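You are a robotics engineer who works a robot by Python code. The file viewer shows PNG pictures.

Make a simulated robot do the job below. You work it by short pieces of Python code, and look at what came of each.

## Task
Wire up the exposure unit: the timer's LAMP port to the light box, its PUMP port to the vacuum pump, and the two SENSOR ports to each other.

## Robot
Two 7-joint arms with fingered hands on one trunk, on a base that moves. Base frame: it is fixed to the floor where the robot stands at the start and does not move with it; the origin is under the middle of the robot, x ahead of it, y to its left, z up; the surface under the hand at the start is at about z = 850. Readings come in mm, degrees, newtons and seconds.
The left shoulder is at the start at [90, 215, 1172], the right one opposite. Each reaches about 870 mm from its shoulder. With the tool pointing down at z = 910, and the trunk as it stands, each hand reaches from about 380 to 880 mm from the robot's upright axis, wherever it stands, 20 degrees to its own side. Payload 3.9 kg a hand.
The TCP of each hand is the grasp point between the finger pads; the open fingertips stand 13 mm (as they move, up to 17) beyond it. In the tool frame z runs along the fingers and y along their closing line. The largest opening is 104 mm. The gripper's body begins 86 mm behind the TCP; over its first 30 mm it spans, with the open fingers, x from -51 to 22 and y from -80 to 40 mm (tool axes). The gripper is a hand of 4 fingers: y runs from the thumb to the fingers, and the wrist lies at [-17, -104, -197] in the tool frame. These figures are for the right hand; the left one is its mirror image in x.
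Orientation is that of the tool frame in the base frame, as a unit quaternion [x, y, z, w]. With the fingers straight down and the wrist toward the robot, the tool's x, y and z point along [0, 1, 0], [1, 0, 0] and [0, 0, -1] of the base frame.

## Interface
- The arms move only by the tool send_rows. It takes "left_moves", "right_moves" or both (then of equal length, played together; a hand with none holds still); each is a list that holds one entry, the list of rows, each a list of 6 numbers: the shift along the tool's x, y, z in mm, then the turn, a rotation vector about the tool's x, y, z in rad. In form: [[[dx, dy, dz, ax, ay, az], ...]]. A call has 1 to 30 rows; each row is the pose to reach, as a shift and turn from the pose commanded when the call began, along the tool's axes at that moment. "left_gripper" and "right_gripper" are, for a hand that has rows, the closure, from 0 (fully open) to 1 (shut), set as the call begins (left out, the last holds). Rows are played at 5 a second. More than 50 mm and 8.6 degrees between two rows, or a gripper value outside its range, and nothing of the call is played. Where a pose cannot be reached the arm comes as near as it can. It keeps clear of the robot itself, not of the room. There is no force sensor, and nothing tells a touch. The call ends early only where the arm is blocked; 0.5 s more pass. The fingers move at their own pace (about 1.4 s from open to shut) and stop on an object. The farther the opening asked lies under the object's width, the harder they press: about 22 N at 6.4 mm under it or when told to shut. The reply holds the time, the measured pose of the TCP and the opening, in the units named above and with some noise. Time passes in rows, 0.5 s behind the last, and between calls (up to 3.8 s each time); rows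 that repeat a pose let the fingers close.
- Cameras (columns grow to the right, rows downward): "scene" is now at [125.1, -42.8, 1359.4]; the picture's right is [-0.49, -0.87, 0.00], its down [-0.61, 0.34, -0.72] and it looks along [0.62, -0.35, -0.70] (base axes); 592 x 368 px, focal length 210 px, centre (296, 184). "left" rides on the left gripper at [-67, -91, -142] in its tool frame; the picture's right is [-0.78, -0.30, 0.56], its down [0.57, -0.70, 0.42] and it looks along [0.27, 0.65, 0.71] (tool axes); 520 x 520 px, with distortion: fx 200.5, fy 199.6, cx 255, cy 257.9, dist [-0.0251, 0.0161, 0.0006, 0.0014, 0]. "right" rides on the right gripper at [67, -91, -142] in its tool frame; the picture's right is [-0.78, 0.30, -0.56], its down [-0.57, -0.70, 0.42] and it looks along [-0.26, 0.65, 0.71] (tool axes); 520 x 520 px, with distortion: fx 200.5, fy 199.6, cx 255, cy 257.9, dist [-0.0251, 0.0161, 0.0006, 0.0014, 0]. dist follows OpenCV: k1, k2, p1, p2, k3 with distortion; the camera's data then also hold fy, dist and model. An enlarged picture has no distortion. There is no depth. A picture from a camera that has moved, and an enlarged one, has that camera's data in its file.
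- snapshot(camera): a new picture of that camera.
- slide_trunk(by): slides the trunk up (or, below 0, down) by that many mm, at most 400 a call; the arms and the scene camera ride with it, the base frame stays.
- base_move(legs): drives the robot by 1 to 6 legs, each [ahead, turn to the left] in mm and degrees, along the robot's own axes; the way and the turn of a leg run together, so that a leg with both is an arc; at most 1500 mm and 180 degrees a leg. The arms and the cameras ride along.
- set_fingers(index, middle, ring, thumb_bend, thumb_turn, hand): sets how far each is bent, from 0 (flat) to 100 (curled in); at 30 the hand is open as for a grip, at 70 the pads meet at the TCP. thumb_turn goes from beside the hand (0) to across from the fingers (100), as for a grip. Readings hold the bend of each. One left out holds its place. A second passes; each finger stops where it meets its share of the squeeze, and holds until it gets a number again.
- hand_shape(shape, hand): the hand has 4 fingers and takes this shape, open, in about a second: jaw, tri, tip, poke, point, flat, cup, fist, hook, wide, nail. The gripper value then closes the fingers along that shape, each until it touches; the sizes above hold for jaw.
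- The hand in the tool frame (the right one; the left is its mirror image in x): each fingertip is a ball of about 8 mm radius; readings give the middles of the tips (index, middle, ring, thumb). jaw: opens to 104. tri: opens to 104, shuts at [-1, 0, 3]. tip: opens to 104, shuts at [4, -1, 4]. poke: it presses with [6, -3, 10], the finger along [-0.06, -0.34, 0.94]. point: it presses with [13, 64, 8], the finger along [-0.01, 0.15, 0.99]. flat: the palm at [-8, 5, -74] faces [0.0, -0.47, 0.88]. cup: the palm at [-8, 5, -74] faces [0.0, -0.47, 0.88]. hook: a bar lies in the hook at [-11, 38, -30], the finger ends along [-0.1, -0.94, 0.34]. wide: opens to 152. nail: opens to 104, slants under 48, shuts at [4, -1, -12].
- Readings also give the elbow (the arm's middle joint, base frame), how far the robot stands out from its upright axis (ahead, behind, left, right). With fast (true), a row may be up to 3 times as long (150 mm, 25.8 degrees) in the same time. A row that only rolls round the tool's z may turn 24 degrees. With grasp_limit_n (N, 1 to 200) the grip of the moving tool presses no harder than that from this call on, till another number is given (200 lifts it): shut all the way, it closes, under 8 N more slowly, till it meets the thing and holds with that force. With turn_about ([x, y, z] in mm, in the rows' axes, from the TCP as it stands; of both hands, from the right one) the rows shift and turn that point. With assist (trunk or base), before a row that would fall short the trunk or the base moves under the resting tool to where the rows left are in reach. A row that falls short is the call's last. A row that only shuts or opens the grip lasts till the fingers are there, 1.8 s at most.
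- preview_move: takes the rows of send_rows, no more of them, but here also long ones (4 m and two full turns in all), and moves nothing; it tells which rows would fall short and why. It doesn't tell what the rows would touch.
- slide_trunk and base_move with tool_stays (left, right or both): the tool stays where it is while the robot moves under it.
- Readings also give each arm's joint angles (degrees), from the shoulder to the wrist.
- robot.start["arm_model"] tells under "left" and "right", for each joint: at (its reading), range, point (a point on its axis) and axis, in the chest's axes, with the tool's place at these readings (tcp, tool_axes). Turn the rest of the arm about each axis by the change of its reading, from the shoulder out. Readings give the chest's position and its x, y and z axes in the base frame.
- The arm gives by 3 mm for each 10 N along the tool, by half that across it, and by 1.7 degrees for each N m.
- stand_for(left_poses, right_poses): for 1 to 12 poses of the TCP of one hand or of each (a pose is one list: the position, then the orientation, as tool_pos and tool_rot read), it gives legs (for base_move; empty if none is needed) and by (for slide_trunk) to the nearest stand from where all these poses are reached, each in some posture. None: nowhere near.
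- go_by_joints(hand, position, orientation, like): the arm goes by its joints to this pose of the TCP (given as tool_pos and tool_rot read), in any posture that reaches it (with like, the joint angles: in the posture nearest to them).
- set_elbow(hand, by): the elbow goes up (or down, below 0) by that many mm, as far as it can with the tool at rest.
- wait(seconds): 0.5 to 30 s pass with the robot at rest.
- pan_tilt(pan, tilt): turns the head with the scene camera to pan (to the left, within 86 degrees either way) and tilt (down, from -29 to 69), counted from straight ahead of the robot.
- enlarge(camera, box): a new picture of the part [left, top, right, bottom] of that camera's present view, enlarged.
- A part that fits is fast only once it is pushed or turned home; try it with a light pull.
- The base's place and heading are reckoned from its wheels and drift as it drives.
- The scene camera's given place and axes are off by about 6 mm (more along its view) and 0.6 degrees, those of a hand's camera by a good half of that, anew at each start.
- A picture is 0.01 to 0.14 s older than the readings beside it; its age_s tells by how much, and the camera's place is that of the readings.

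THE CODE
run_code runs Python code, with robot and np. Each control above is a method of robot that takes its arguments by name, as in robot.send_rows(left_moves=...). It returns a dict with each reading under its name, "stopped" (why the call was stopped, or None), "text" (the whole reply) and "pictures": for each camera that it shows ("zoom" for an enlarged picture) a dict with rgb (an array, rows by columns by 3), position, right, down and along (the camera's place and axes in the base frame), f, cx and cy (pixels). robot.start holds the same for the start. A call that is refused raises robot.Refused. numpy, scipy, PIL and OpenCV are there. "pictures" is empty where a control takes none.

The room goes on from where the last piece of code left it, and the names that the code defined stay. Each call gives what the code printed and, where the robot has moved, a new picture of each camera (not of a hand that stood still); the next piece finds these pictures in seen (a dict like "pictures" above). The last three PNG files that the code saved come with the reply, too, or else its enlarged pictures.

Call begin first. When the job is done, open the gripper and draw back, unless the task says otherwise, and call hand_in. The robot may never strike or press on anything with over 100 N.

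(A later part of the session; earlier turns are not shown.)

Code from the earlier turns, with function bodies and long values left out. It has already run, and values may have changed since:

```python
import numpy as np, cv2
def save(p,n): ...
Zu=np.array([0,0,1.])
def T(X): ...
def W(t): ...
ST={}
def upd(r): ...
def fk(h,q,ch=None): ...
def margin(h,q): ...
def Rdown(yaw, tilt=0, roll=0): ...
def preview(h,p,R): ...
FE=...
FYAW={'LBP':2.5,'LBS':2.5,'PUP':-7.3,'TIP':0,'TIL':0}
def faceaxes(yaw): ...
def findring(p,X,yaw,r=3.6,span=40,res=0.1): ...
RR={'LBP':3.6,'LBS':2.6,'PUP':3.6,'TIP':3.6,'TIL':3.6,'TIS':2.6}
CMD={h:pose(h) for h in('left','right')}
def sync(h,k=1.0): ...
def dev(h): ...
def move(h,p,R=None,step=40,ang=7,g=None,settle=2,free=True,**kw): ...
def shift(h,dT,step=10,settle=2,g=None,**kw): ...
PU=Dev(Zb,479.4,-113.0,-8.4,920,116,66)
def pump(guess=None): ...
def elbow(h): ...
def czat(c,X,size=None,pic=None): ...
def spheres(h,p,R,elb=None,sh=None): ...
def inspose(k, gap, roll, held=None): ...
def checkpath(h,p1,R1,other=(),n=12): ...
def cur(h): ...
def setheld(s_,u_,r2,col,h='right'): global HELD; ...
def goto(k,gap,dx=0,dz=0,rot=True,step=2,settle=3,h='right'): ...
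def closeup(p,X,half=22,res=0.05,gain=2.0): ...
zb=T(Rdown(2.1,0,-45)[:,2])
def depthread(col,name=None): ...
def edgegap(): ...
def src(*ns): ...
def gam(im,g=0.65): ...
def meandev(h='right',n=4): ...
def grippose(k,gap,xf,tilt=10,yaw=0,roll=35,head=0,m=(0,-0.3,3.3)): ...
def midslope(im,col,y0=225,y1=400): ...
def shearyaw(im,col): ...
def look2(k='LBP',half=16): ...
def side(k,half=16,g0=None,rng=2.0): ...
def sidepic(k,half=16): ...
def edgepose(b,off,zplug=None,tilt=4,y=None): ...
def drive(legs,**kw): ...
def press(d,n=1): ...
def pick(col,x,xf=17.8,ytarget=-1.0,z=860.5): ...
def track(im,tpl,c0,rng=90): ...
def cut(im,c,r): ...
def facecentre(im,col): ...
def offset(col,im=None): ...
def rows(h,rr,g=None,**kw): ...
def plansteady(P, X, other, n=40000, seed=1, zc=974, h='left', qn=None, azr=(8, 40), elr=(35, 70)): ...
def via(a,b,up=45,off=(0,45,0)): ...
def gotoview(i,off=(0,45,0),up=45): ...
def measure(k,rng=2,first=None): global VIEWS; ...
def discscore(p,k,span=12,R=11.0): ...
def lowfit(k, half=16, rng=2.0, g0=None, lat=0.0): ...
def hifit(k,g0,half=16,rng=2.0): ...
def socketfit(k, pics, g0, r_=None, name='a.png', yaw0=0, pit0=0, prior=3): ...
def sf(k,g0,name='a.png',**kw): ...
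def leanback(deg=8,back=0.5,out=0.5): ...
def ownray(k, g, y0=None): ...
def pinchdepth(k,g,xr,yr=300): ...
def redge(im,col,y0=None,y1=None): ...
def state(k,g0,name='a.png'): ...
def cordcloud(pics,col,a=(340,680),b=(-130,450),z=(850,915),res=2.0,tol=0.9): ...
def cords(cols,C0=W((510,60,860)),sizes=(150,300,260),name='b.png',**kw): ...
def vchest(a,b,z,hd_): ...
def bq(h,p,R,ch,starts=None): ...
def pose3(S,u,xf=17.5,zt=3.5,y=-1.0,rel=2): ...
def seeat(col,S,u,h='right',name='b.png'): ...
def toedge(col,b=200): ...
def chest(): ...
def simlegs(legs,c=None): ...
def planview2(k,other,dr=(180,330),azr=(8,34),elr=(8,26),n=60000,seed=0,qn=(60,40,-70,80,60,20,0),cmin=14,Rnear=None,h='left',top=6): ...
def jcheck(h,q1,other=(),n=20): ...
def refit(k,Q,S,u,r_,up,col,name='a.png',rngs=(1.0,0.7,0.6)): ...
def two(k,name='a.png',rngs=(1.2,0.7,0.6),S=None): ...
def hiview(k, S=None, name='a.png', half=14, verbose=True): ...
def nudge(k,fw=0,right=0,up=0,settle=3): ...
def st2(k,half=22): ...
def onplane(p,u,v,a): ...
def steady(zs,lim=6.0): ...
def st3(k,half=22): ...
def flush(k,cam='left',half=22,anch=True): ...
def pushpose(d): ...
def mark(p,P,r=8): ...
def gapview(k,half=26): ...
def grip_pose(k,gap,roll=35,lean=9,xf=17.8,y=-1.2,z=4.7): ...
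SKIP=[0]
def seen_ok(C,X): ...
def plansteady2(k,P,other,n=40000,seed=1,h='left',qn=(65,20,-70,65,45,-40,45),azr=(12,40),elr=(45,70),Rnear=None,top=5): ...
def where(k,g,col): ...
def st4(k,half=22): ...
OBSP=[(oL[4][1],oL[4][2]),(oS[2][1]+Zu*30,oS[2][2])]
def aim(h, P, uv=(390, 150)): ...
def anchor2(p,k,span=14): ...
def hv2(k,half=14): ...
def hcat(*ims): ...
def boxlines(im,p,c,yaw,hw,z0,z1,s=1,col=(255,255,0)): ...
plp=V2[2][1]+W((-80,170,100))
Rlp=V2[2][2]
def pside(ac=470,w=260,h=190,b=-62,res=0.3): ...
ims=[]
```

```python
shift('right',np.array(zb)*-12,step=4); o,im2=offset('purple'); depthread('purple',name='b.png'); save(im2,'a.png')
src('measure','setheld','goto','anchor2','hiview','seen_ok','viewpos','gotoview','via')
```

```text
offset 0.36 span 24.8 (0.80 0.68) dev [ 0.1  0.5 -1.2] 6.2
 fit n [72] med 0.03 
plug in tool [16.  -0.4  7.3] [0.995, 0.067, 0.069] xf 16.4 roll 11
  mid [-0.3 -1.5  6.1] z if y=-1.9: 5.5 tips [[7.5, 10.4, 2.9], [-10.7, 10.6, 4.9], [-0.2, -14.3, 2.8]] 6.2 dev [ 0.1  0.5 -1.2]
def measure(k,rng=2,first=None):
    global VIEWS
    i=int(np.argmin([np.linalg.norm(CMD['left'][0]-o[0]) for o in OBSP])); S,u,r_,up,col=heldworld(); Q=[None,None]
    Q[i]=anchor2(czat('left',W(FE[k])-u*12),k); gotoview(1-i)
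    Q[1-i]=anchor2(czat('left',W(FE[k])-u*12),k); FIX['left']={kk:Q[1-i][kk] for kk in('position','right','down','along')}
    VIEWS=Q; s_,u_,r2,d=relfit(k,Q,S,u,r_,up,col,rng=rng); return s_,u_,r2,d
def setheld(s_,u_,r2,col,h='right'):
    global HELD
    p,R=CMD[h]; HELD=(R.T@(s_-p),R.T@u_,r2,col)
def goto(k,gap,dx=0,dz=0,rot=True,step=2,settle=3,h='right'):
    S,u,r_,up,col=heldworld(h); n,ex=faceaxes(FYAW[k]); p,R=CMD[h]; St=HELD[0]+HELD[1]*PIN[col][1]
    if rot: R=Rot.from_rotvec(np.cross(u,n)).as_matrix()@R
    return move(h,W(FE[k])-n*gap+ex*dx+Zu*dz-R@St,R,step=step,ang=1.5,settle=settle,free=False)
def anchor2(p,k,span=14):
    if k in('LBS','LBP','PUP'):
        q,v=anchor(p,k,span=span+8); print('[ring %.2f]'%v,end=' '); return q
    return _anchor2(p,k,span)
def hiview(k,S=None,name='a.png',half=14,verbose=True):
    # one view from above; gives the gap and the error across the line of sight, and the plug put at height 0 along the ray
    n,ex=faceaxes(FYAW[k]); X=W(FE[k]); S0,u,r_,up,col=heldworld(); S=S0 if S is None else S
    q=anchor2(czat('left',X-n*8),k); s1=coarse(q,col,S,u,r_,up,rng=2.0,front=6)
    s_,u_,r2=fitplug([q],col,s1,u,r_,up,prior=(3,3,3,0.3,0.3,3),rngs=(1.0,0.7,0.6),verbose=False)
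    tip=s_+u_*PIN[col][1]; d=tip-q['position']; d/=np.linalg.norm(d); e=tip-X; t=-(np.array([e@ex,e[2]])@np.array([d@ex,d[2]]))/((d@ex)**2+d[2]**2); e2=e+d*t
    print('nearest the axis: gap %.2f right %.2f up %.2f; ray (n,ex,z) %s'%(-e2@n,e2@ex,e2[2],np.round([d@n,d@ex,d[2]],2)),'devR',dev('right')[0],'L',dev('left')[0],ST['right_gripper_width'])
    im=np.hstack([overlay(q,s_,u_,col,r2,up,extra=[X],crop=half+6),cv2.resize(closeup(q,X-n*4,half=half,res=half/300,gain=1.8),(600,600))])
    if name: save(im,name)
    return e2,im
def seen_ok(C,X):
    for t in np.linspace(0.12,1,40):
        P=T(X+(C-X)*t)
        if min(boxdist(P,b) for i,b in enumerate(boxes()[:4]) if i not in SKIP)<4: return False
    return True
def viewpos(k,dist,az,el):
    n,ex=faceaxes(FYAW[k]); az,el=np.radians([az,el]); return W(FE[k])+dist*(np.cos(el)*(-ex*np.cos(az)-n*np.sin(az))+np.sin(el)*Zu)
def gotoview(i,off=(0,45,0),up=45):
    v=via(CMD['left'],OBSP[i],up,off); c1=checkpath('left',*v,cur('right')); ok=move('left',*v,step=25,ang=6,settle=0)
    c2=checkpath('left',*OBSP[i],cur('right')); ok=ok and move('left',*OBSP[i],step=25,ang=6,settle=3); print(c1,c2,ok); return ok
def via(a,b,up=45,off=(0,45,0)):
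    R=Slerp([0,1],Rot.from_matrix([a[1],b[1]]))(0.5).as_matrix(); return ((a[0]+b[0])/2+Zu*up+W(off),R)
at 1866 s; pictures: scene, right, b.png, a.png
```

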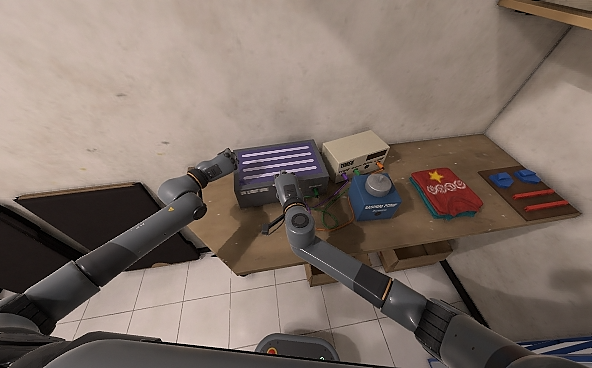

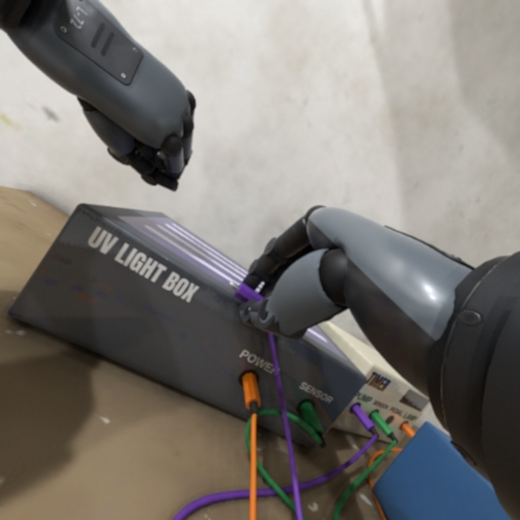

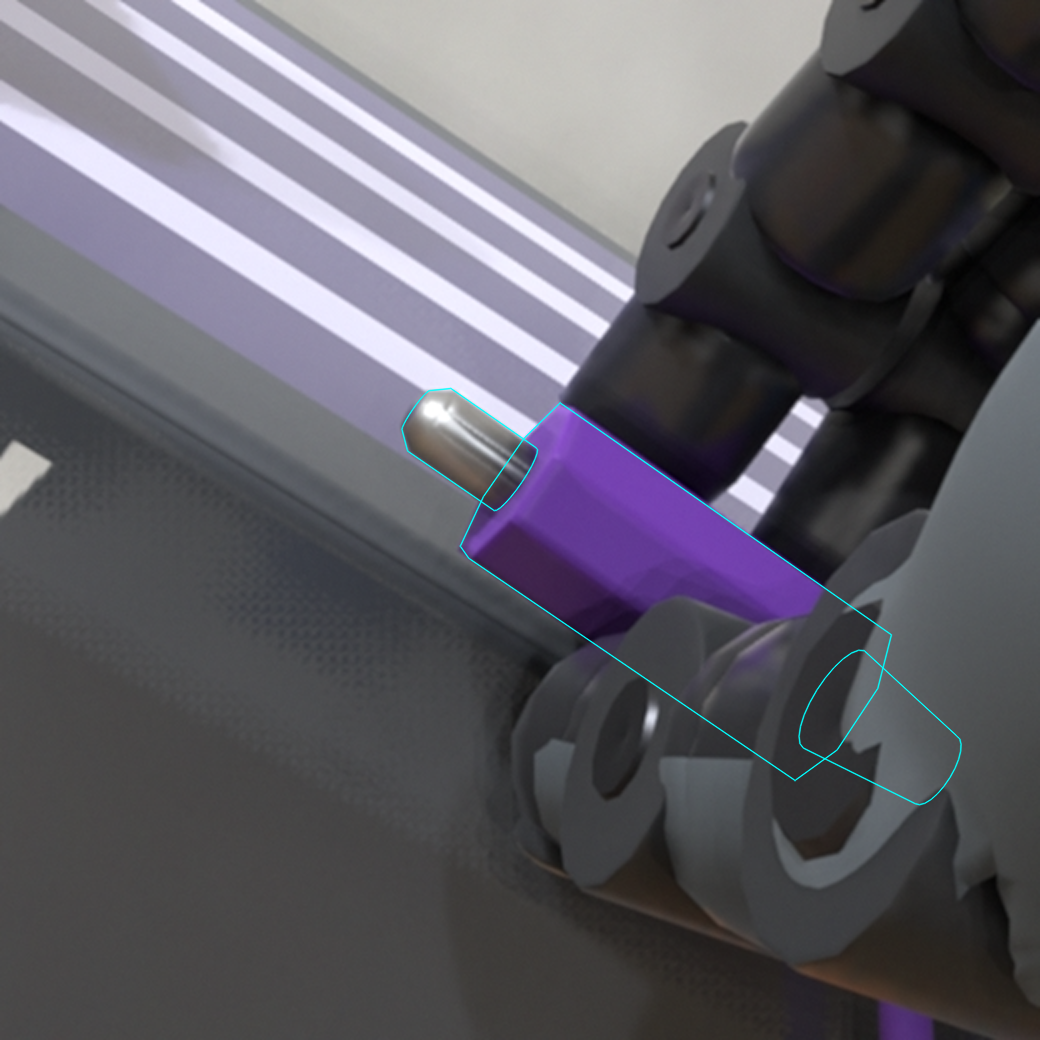

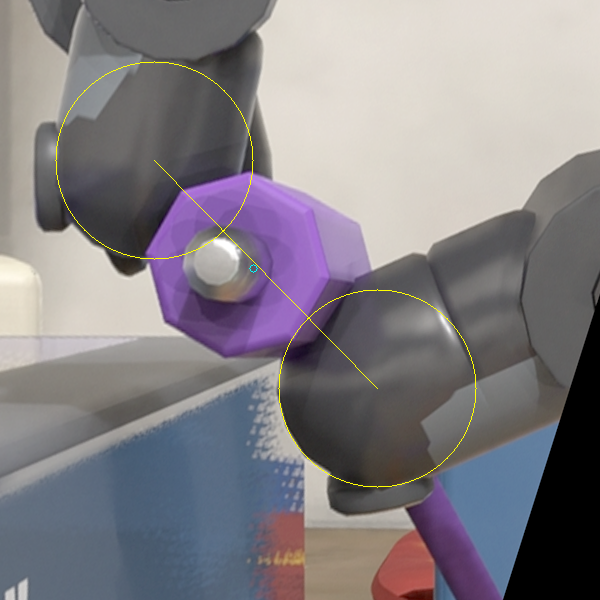

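```python
k='PUP'; pump([449.4,-122.7,-4.3]); FE['PUP']=np.array([PU.x[0],PU.x[1],898.4]); FYAW['PUP']=float(PU.x[2]); n,ex=faceaxes(FYAW[k]); X=W(FE[k]); SKIP[:]=[2]
pi_,Ri=inspose(k,3,35); e,m,qi=bq('right',pi_,Ri,chest()); print(e,m,qi.round(),T(pi_),T(Ri[:,2]))
oth=spheres('right',pi_,Ri,fk('right',qi)[2][3])
VL=planview2(k,oth,dr=(170,300),azr=(10,30),elr=(6,22),qn=(20,40,-40,90,0,10,0))
VH=planview2(k,oth,dr=(170,300),azr=(10,35),elr=(42,65),qn=(20,40,-40,90,0,10,0))
```

```text
pump face [ 448.9 -122.4   -4.2] 0.98 centre [ 512.7 -127.2] moved [-30.1  -5.5]
0.0018656240895529416 32.54086824600121 [ 31.  69. -56. 111.  60. -70. 128.] [ 420.2 -125.1  902.6] [ 0.1  0.6 -0.8]
600 camera places
839 candidates
  [ 334.4  -93.2 1006.2] z [0.32, -0.73, 0.6] y [-0.57, -0.66, -0.49] [  9.   3. -57.  73. -34.  34. -98.] clear 40 28 [189.  24.   8.]
  [351.2 -82.9 913.5] z [0.18, -0.96, -0.23] y [-0.92, -0.08, -0.39] [ 48.  19. -86.  71. -37.  30. -23.] clear 32 30 [201.  10.   7.]
  [ 446.5  -72.2 1006.2] z [0.46, -0.89, -0.05] y [-0.8, -0.44, 0.41] [ 29.  15. -61.  71. -11.  38. -25.] clear 16 30 [206.  10.   6.]
  [534.1  19.4 897. ] z [0.71, 0.02, -0.7] y [0.38, -0.86, 0.35] [ 14.   2. -49.  74. -55. -34.  34.] clear 31 101 [200.  30.   8.]
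  [338.1 -84.8 935.1] z [0.15, -0.93, -0.34] y [-0.99, -0.15, -0.02] [ 48.  19. -84.  72. -28.  34.  -9.] clear 44 29 [210.  18.   7.]
  [ 512.2  -46.9 1010.5] z [0.4, -0.91, -0.14] y [-0.31, -0.28, 0.91] [ 29.   9. -55.  60.   8.  48.  -2.] clear 31 63 [209.  10.   8.]
600 camera places
1186 candidates
  [ 299.8 -120.4  939.9] z [-0.23, -0.97, -0.04] y [-0.15, 0.08, -0.99] [ 62.  16. -95.  74. -65.  19. -45.] clear 54 32 [174.  24.  44.]
  [306.1 -85.4 954.3] z [-0.26, -0.96, -0.11] y [-0.28, 0.19, -0.94] [ 63.  22. -91.  80. -63.  29. -41.] clear 68 47 [195.  13.  43.]
  [334.6 -89.9 916.9] z [-0.03, -0.91, -0.41] y [-0.27, 0.4, -0.87] [  81.   13. -105.   74.  -71.   28.   -4.] clear 36 33 [190.  15.  45.]
  [ 298.6 -114.9  944.6] z [-0.33, -0.95, -0.03] y [-0.09, 0.06, -0.99] [ 60.  16. -91.  74. -65.  24. -55.] clear 56 32 [176.  22.  47.]
  [300.6 -35.2 937.7] z [-0.91, -0.41, 0.03] y [0.23, -0.57, -0.79] [ 25.   3. -41.  80.  79. -74.  61.] clear 34 62 [207.  11.  43.]
  [291.6 -54.9 954.6] z [-0.74, -0.66, 0.12] y [0.16, -0.36, -0.92] [ 19.   6. -45.  91.  73. -67.  90.] clear 48 62 [207.  14.  43.]
at 1866 s; pictures: 3841_zoom.png
```

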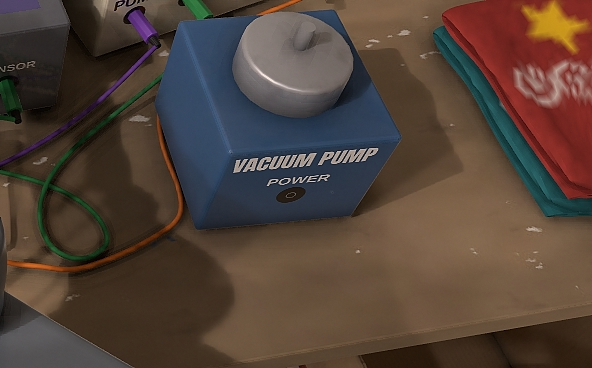

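```python
cordsph=[(W(p),r) for p,r in [((560,66,898),22),((560,147,898),22),((560,110,895),25),((530,140,875),20),((600,-70,890),25),((570,-20,870),20),((395,-80,890),15),((385,-40,870),15)]]
oth2=oth+cordsph
VL=[];VH=[]
for sd in (1,2):
    VL+=planview2(k,oth2,dr=(210,300),azr=(10,26),elr=(8,20),qn=(20,40,-40,90,0,10,0),cmin=24,top=0,seed=sd)
    VH+=planview2(k,oth2,dr=(210,300),azr=(10,26),elr=(42,60),qn=(20,40,-40,90,0,10,0),cmin=24,top=0,seed=sd)
good=lambda L_:[o for o in L_ if margin('left',o[3])>20 and o[5]>38]
VL=good(VL);VH=good(VH); print(len(VL),len(VH))
prs=sorted([(np.abs(a[3]-b[3]).max()+0.3*np.abs(a[3]-b[3]).sum(),i,j) for i,a in enumerate(VL) for j,b in enumerate(VH)])
for s_,i,j in prs[:5]:
    print(round(s_),i,j)
    for o in (VL[i],VH[j]): print('  ',T(o[1]),'z',np.round(T(o[2][:,2]),2).tolist(),'y',np.round(T(o[2][:,1]),2).tolist(),o[3].round(),'clear %.0f %.0f'%o[4:6],np.round(o[6]))
```

```text
600 camera places
1122 candidates
600 camera places
1502 candidates
600 camera places
1115 candidates
600 camera places
1435 candidates
57 56
33 29 47
   [320.  -65.7 929.6] z [0.27, -0.96, 0.01] y [-0.71, -0.2, -0.67] [ 41.  25. -87.  86. -48.   9. -37.] clear 48 44 [234.  20.  10.]
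   [ 294.8  -90.  1053.5] z [-0.03, -0.95, 0.32] y [-0.24, -0.3, -0.92] [ 52.  28. -87.  97. -62.   1. -51.] clear 135 48 [264.  24.  42.]
36 29 40
   [320.  -65.7 929.6] z [0.27, -0.96, 0.01] y [-0.71, -0.2, -0.67] [ 41.  25. -87.  86. -48.   9. -37.] clear 48 44 [234.  20.  10.]
   [ 315.   -82.8 1000.4] z [-0.17, -0.98, 0.02] y [-0.31, 0.03, -0.95] [ 60.  27. -88.  88. -64.  22. -39.] clear 98 47 [231.  12.  44.]
42 29 33
   [320.  -65.7 929.6] z [0.27, -0.96, 0.01] y [-0.71, -0.2, -0.67] [ 41.  25. -87.  86. -48.   9. -37.] clear 48 44 [234.  20.  10.]
   [299.  -78.6 986.7] z [-0.27, -0.96, 0.09] y [-0.1, -0.07, -0.99] [ 55.  27. -88.  88. -70.  18. -53.] clear 92 56 [232.  18.  42.]
42 29 7
   [320.  -65.7 929.6] z [0.27, -0.96, 0.01] y [-0.71, -0.2, -0.67] [ 41.  25. -87.  86. -48.   9. -37.] clear 48 44 [234.  20.  10.]
   [ 296.4  -81.1 1000.6] z [-0.25, -0.95, 0.17] y [-0.05, -0.16, -0.99] [ 52.  27. -86.  90. -71.  13. -57.] clear 101 57 [243.  21.  42.]
43 29 27
   [320.  -65.7 929.6] z [0.27, -0.96, 0.01] y [-0.71, -0.2, -0.67] [ 41.  25. -87.  86. -48.   9. -37.] clear 48 44 [234.  20.  10.]
   [296.3 -71.  999.3] z [-0.34, -0.94, 0.02] y [-0.24, 0.06, -0.97] [ 57.  27. -85.  87. -64.  30. -50.] clear 107 64 [230.  14.  46.]
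at 1866 s; pictures: none, as the robot has not moved
```

```python
OBSP[:]=[(VL[29][1],VL[29][2]),(VH[40][1],VH[40][2])]; QOB=[VL[29][3],VH[40][3]]
move('right',W((490,190,985)),Rdown(-2,2,-18),step=15,ang=4,settle=0)
c=checkpath('left',plp,Rlp,cur('right')); print(c)
if c[0]>10 and c[3]<1: move('left',plp,Rlp,step=35,settle=1)
p30,R30=inspose(k,30,35)
ways=[(W((430,80,960)),Rdown(-45,2,0)),(W((390,-20,935)),Rdown(-80,4,22)),(p30+Zu*10,R30)]
for p_,R_ in ways[:2]:
    c=checkpath('right',p_,R_,cur('left')); print(c)
    if c[0]<5 or c[3]>1: break
    move('right',p_,R_,step=15,ang=4,settle=1); print(ST['right_joint angles'])
print(checkpath('right',*ways[2],cur('left')))
```

```text
[ 44. 158.  27.   0.]
[ 75. 269.  15.   0.]
[10.2, 11.3, -48.0, 112.7, -22.0, -102.1, 76.1]
[ 26. 310.   5.   0.]
[3.5, 11.2, -25.3, 116.1, -3.8, -110.8, 90.7]
[ 19. 459.   5.   0.]
at 1876 s; pictures: scene, right, left
```

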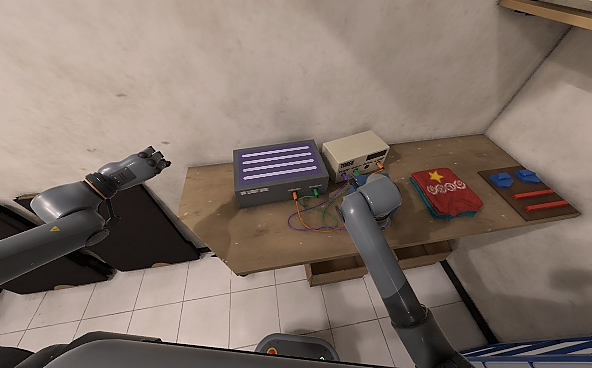

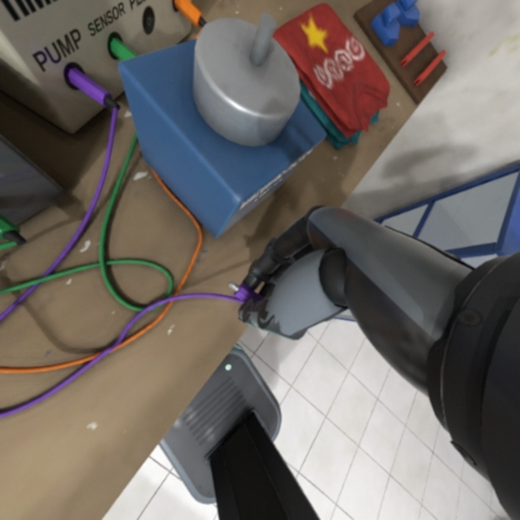

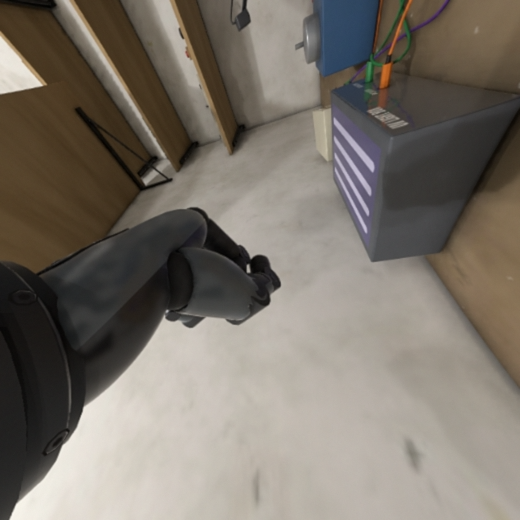

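```python
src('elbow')
move('right',W((385,-70,922)),Rdown(-85,5,32),step=12,ang=3,settle=1); print(ST['right_joint angles'],T(ST['right_elbow']) if 'right_elbow' in ST else [k_ for k_ in ST])
print(preview('right',*ways[2]))
z=czat('right',W((420,-40,880)),200); save(z['rgb'],'a.png')
```

```text
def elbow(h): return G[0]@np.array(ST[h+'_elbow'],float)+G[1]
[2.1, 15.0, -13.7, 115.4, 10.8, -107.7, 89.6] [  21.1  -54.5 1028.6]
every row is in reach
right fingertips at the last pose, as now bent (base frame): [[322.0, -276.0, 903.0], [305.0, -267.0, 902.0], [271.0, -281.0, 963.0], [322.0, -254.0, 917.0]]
at 1877 s; pictures: scene, right, a.png
```

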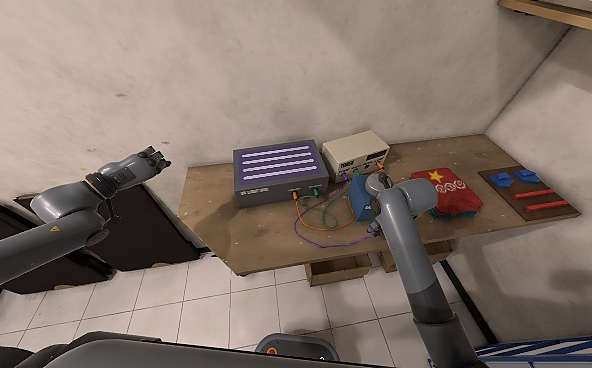

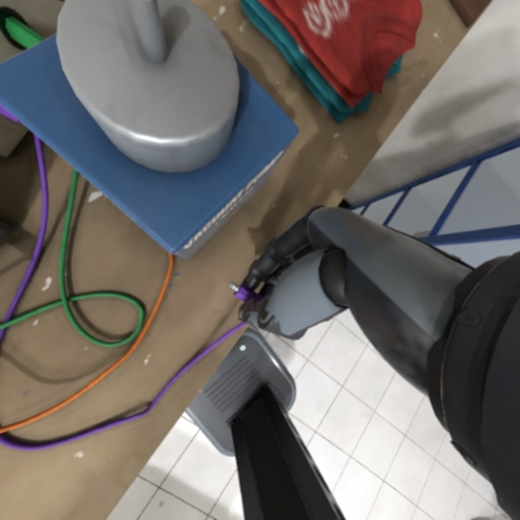

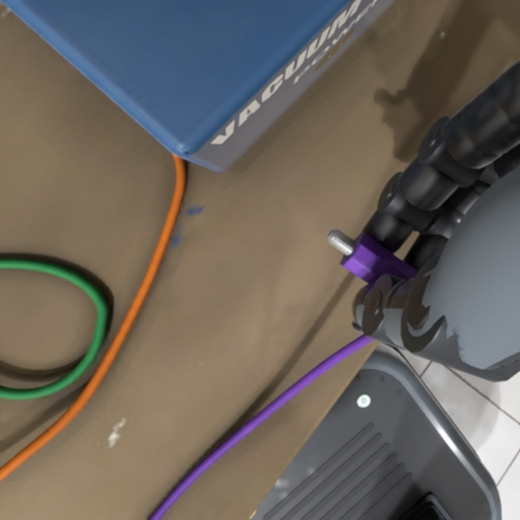

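```python
move('right',*ways[2],step=12,ang=3,settle=1); print(ST['right_joint angles'],T(elbow('right')),T(fk('right',qi)[2][3]))
dz=T(fk('right',qi)[2][3])[2]-T(elbow('right'))[2]
r=upd(robot.set_elbow(hand='right',by=float(dz*0.8))); upd(robot.wait(seconds=0.6)); print(ST['right_joint angles'],T(elbow('right')),dev('right')); sync('right',0.3)
depthread('purple',name='b.png')
for i in (0,1):
    print(checkpath('left',*OBSP[i],cur('right')), jcheck('left',QOB[i],cur('right')))
```

```text
[4.1, 15.1, -5.3, 109.0, 14.6, -105.3, 89.9] [  33.8  -61.8 1033.6] [  59.1 -253.2 1224. ]
[16.8, 65.0, -39.5, 116.0, 54.5, -78.7, 124.6] [  21.2 -242.6 1188.3] (array([ 1.3,  0.3, -0.5]), array([ 0. , -0. ,  0.1]))
 fit n [53] med 0.03 
plug in tool [16.4 -0.6  7.3] [0.996, 0.06, 0.061] xf 16.8 roll 10
  mid [-0.3 -1.6  6.3] z if y=-1.6: 6.2 tips [[7.5, 10.4, 2.9], [-10.7, 10.6, 4.9], [-0.3, -13.7, 2.8]] 5.3 dev [ 0.9  0.2 -0.4]
[48. 48. 19.  0.] (array([-15.,  50.]), [[611.0, 525.0, 1122.0], [605.0, 467.0, 1023.0], [575.0, 291.0, 951.0], [478.0, 78.0, 936.0], [318.0, -65.0, 930.0]])
[88. 31. 22.  0.] (array([25., 33.]), [[611.0, 525.0, 1122.0], [617.0, 434.0, 1072.0], [587.0, 233.0, 1048.0], [469.0, 23.0, 1048.0], [313.0, -82.0, 1000.0]])
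at 1881 s; pictures: scene, right, b.png
```

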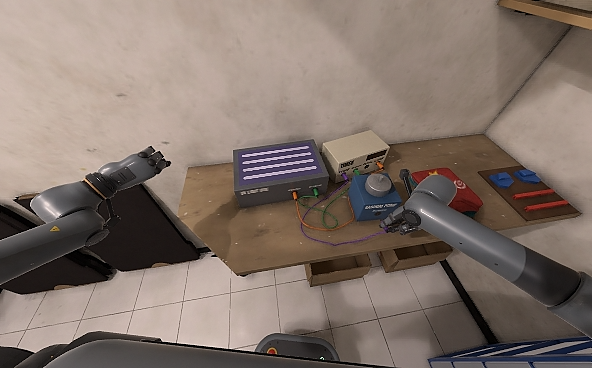

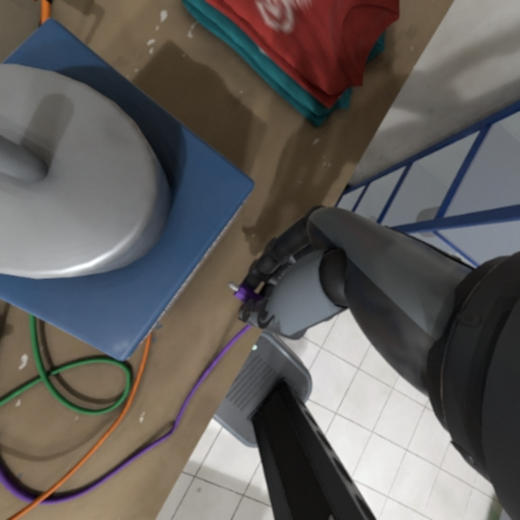

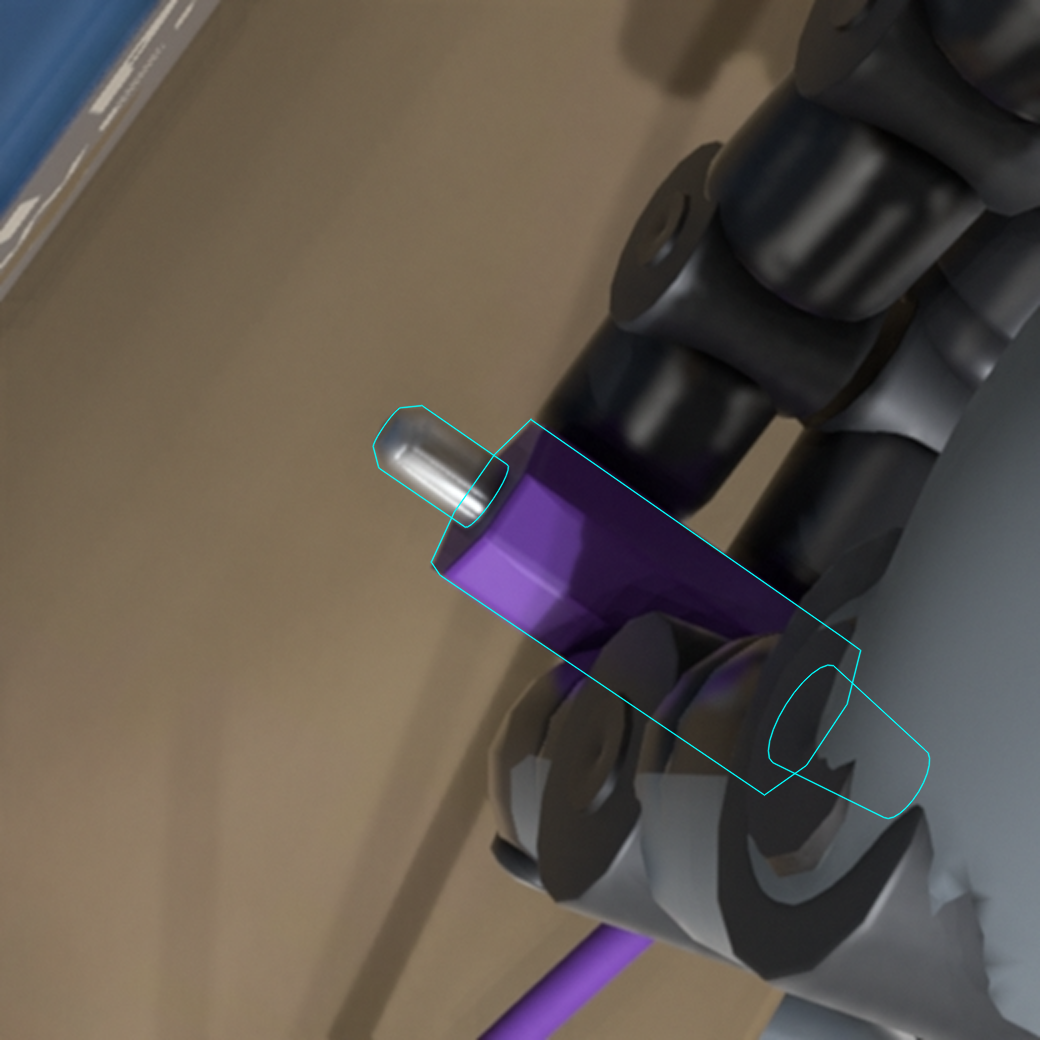

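```python
move('right',*inspose(k,14,35),step=5,settle=2)
w=(OBSP[1][0]+W((0,130,30)),OBSP[1][1]); c=checkpath('left',*w,cur('right')); print(c)
if c[0]>20 and c[1]>40 and c[3]<1: move('left',*w,step=35,ang=6,settle=1)
print(ST['left_joint angles'],QOB[1].round(),checkpath('left',*OBSP[1],cur('right')))
```

```text
[103. 152.  24.   0.]
[60.0, 53.9, -92.8, 112.5, -54.2, 19.2, -50.9] [ 60.  27. -88.  88. -64.  22. -39.] [98. 42. 33.  0.]
at 1888 s; pictures: scene, right, left
```

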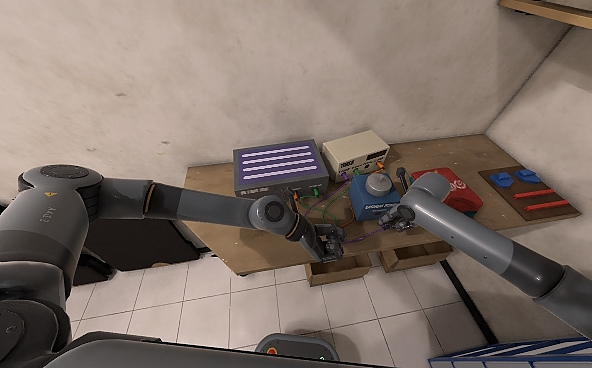

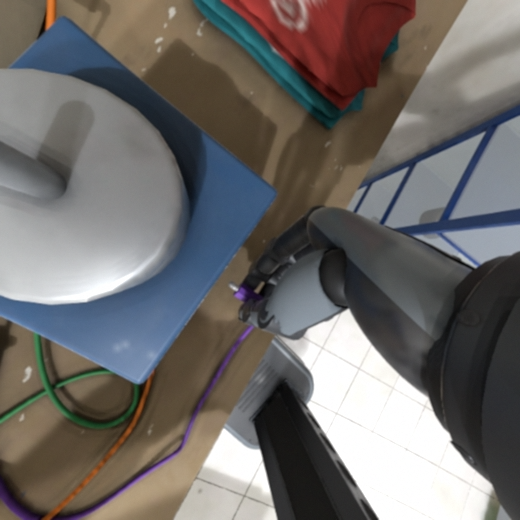

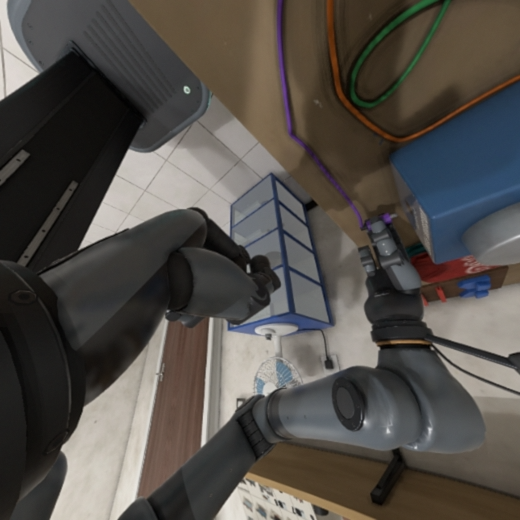

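```python
move('left',*OBSP[1],step=25,settle=3)
z=czat('left',X-n*12); save(closeup(z,X-n*12,half=35,res=0.08,gain=1.6),'a.png'); q_=anchor2(z,k); print(T(q_['position']-z['position']))
v=via(CMD['left'],OBSP[0],0,(-10,30,0)); print(checkpath('left',*v,cur('right')),checkpath('left',*OBSP[0],cur('right')))
```

```text
[ring 0.00] [ 0.3  4.5 -2.8]
[79. 44. 50.  0.] [48. 42. 48.  0.]
at 1890 s; pictures: scene, left, a.png
```

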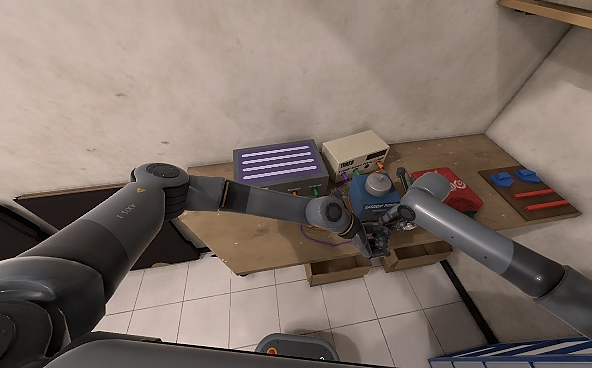

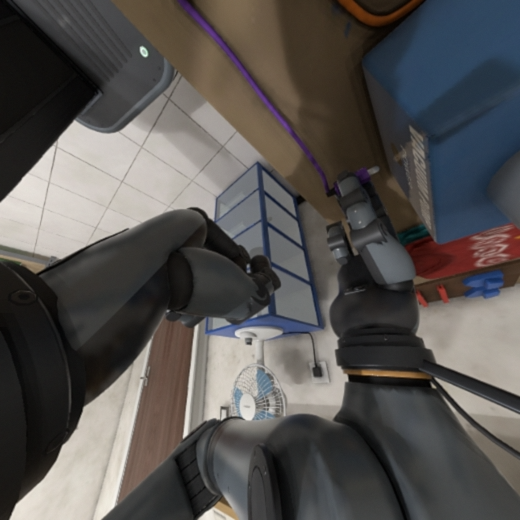

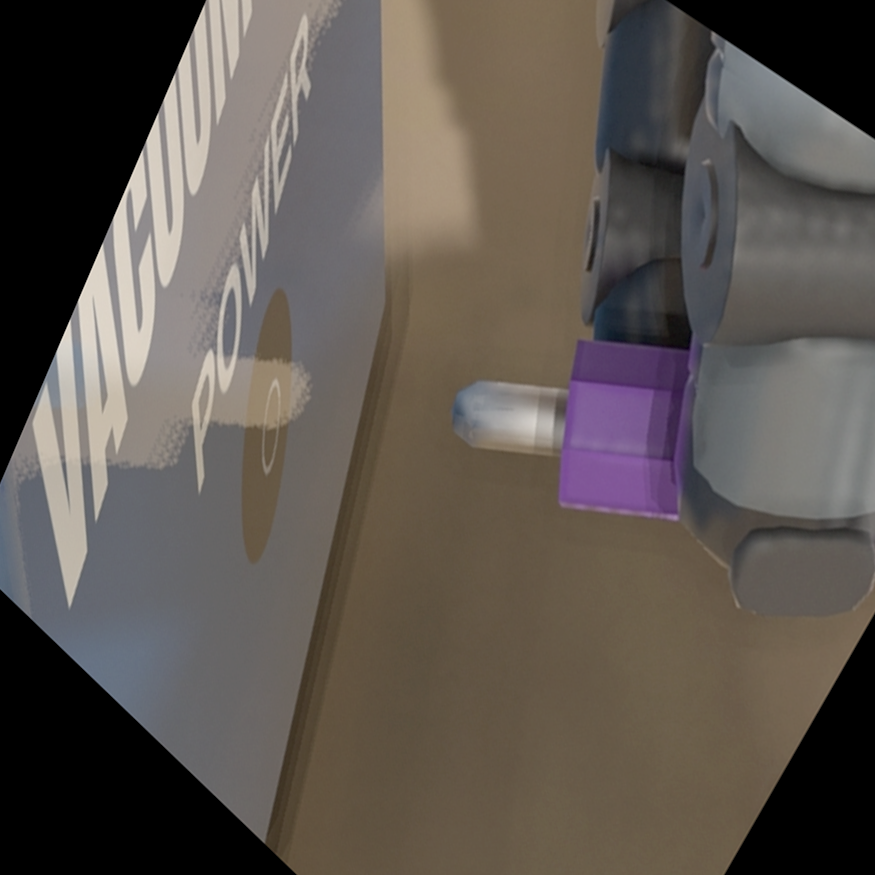

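```python
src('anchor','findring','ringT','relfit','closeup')
OBSP[1]=(OBSP[1][0]+W((-30,8,0)),OBSP[1][1]); c=checkpath('left',*OBSP[1],cur('right')); print(c)
if c[1]>30: move('left',*OBSP[1],step=20,settle=3)
z=czat('left',X-n*12); save(closeup(z,X-n*12,half=35,res=0.08,gain=1.6),'a.png'); q_=anchor2(z,k); print(T(q_['position']-z['position']))
```

```text
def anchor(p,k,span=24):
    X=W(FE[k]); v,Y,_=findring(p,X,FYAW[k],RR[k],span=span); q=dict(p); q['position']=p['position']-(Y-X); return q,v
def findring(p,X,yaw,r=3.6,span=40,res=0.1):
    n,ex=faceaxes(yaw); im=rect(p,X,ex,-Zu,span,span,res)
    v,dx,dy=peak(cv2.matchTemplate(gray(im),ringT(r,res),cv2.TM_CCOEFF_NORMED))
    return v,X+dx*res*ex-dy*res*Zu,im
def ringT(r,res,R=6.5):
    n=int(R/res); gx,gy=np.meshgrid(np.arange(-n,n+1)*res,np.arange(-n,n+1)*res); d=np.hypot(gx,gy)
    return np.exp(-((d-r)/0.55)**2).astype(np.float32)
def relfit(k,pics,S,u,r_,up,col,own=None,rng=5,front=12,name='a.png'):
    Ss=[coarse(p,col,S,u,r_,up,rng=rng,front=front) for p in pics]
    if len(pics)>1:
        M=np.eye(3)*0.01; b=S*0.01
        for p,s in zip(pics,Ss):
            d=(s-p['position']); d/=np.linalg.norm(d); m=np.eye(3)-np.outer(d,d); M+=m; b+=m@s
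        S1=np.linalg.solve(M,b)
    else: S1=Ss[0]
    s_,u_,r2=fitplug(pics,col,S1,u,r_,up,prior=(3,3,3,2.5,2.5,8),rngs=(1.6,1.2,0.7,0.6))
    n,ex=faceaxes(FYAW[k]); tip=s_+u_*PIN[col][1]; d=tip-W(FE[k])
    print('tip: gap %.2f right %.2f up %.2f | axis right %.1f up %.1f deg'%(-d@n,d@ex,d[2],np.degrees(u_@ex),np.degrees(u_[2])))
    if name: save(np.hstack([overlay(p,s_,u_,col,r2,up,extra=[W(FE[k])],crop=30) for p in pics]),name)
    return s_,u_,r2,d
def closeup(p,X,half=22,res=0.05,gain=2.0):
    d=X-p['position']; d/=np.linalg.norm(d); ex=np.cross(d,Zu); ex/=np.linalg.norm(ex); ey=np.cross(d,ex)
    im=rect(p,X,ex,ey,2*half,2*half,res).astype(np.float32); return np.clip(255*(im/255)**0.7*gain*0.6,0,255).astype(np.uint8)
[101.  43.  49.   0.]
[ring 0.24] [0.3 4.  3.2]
at 1891 s; pictures: scene, left, a.png
```

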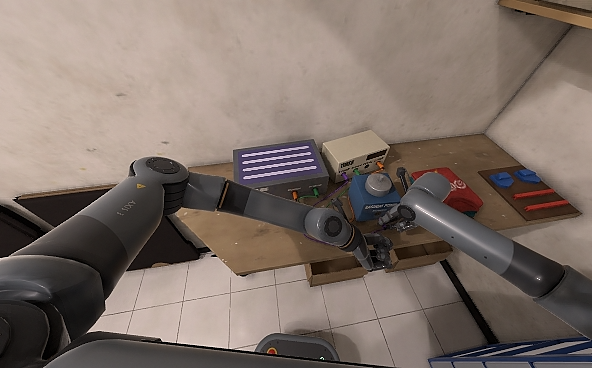

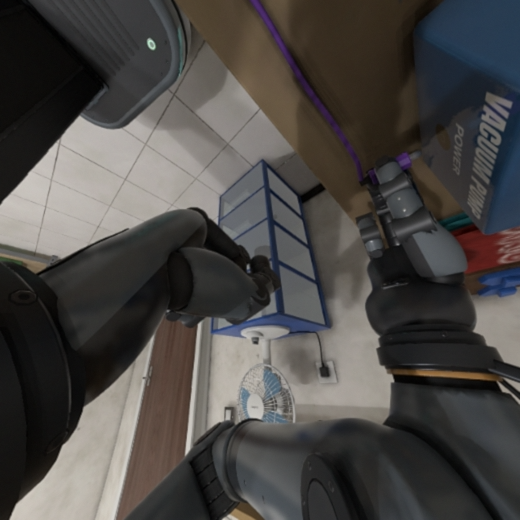

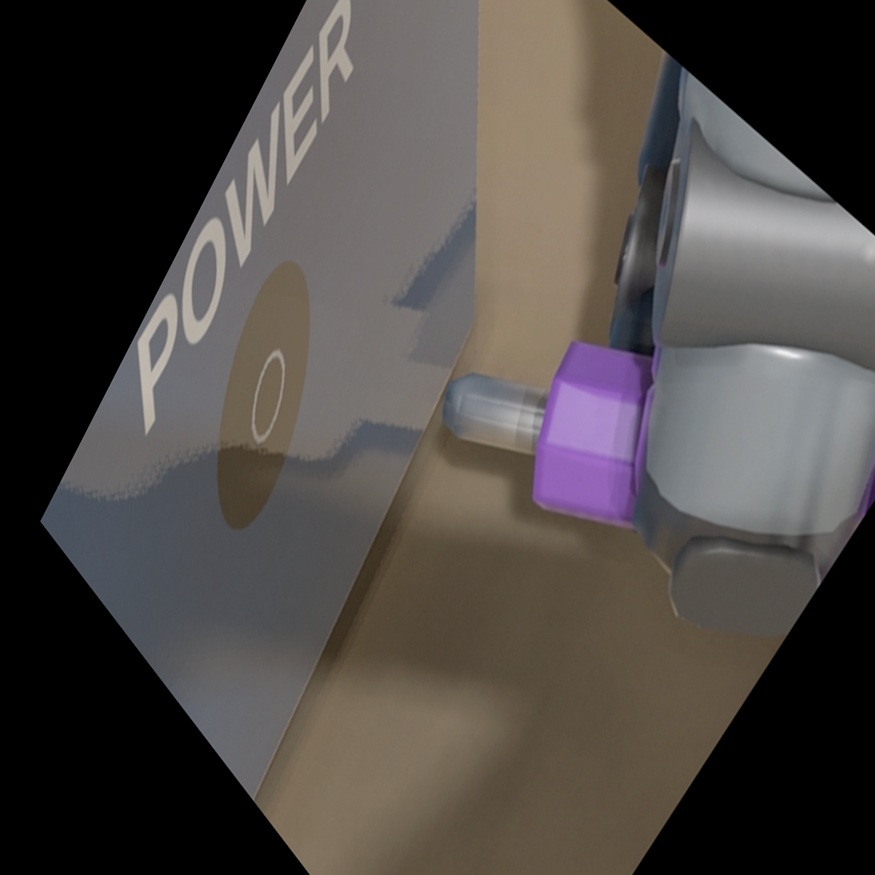

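```python
def ringray(p):
    v,Y,_=findring(p,W(FE[k]),FYAW[k],RR[k],span=44); d=Y-p['position']; return v,p['position'],d/np.linalg.norm(d)
r1=ringray(czat('left',X)); print(r1[0])
def gotoview(i,off=(-10,25,0),up=0):
    v=via(CMD['left'],OBSP[i],up,off); c1=checkpath('left',*v,cur('right')); 
    if c1[1]<20 or c1[0]<20: print('no',c1); return False
    ok=move('left',*v,step=25,ang=6,settle=0)
    c2=checkpath('left',*OBSP[i],cur('right'))
    if c2[1]<20 or c2[0]<20: print('no',c2); return False
    return ok and move('left',*OBSP[i],step=25,ang=6,settle=3)
print(gotoview(0))
r0=ringray(czat('left',X)); print(r0[0])
M=np.zeros((3,3));b_=np.zeros(3)
for v,c,d in (r0,r1): m=np.eye(3)-np.outer(d,d); M+=m; b_+=m@c
Y=np.linalg.solve(M,b_); print(T(Y),FE[k],[np.linalg.norm(np.cross(Y-c,d)) for v,c,d in (r0,r1)])
z=czat('left',X-n*12); save(closeup(z,X-n*12,half=35,res=0.08,gain=1.6),'a.png')
```

```text
0.6285785436630249
True
0.6869712471961975
[ 450.7 -123.8  898.1] [ 448.9 -122.4  898.4] [np.float64(0.9283304762140518), np.float64(0.9283304762140466)]
at 1894 s; pictures: scene, left, a.png
```

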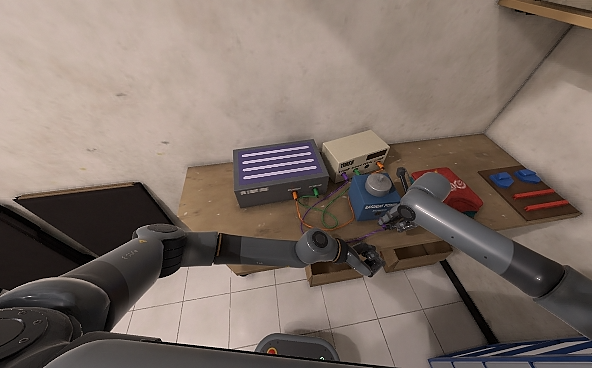

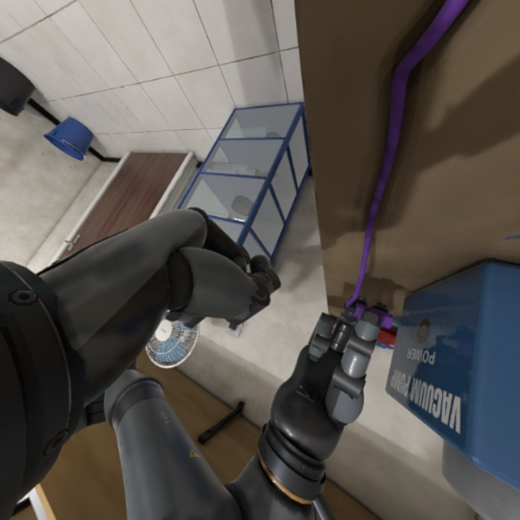

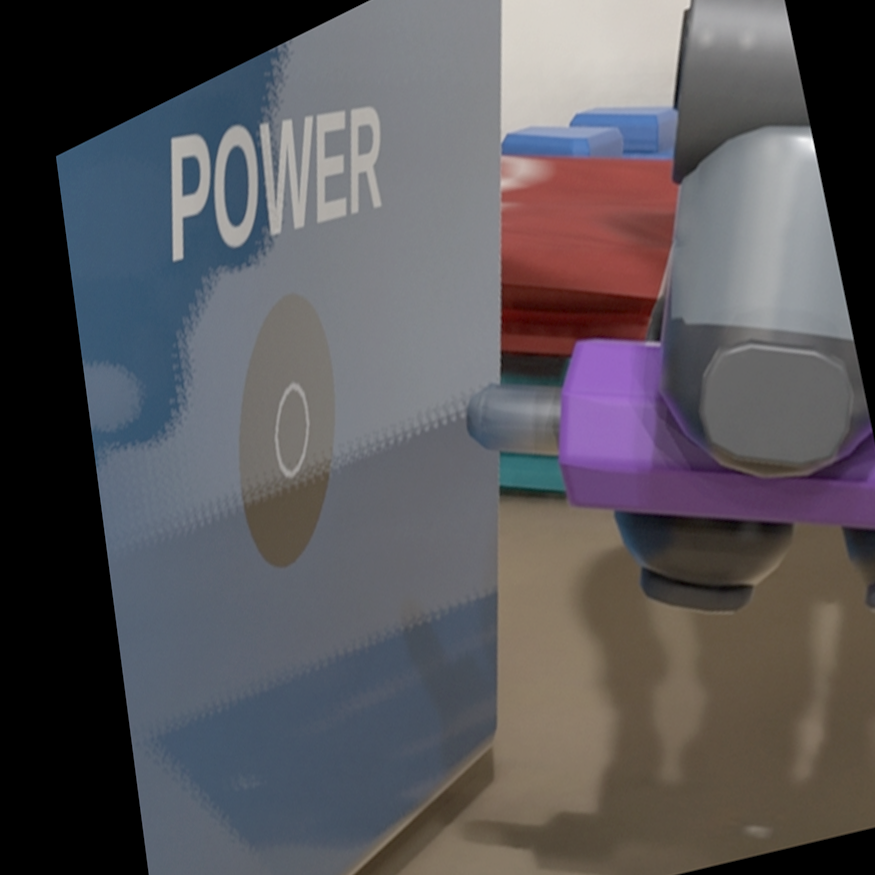

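```python
FE['PUP']=np.array([450.7,-123.8,898.4]); X=W(FE[k])
def anchor(p,k,span=24):
    X=W(FE[k]); v,Y,_=findring(p,X,FYAW[k],RR[k],span=span+10); d=Y-p['position']; d/=np.linalg.norm(d); e=Y-X; e=e-d*(e@d)
    q=dict(p); q['position']=p['position']-e; return q,v
m=measure(k,rng=3); print(T(m[0]),dev('right'))
```

```text
[ring 0.72] [ring 0.72]  fit n [124, 93] med 0.05 
tip: gap 14.89 right 2.15 up 1.60 | axis right 0.0 up 0.7 deg
[ 426.7 -124.2  899.9] (array([0.2, 0.4, 0. ]), array([ 0.2, -0.1,  0.1]))
at 1897 s; pictures: scene, left, a.png
```

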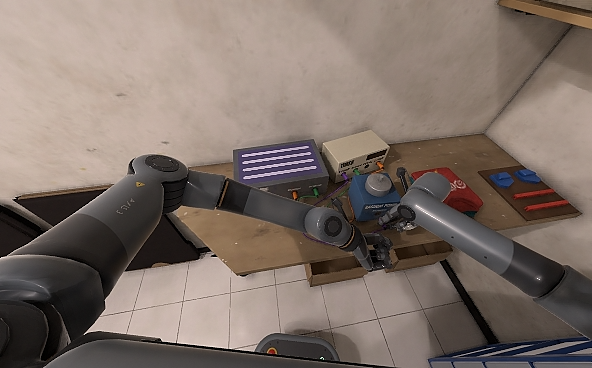

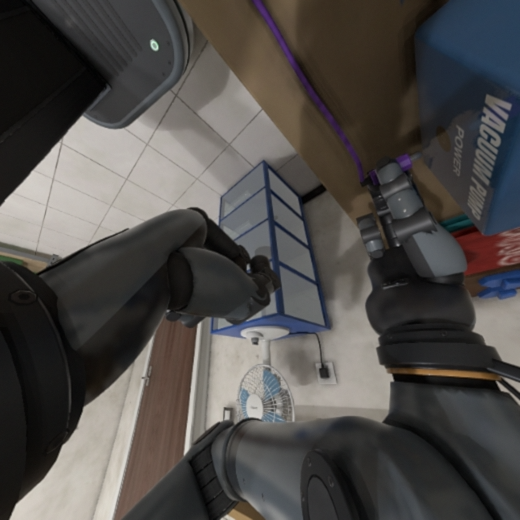

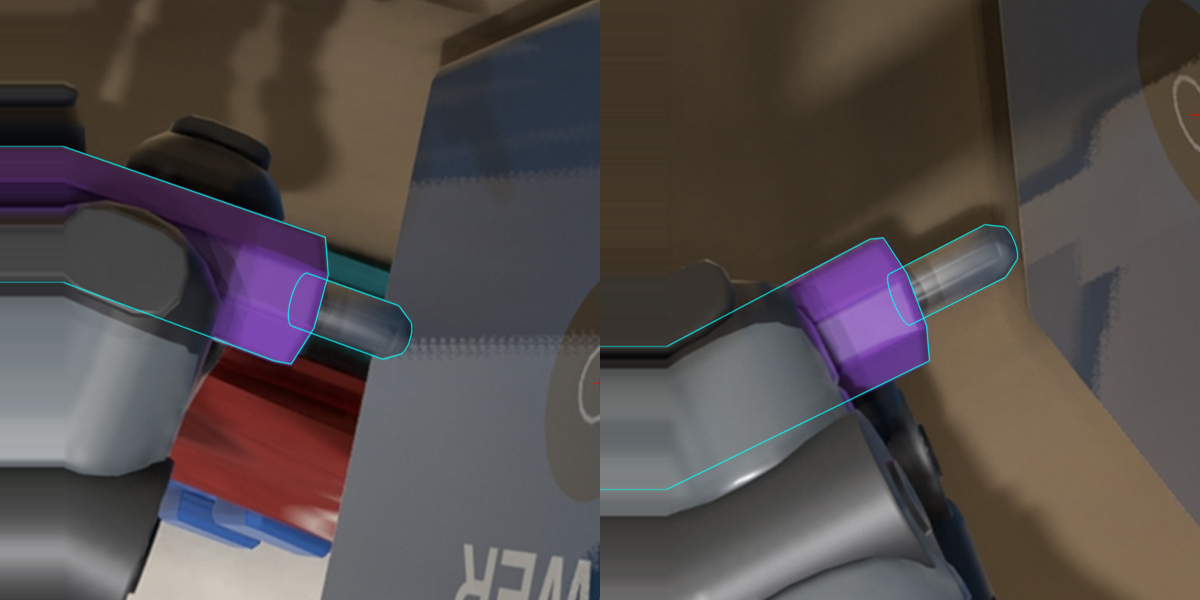

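```python
setheld(*m[:3],'purple'); goto(k,6,rot=False); m=measure(k); print(dev('right'))
```

```text
[ring 0.89] [ring 0.58]  fit n [152, 108] med 0.06 
tip: gap 6.46 right -0.07 up -0.14 | axis right -0.1 up 0.6 deg
(array([-1.3,  0.9,  0.3]), array([ 0.2, -0.1,  0.1]))
at 1901 s; pictures: scene, right, left, a.png
```

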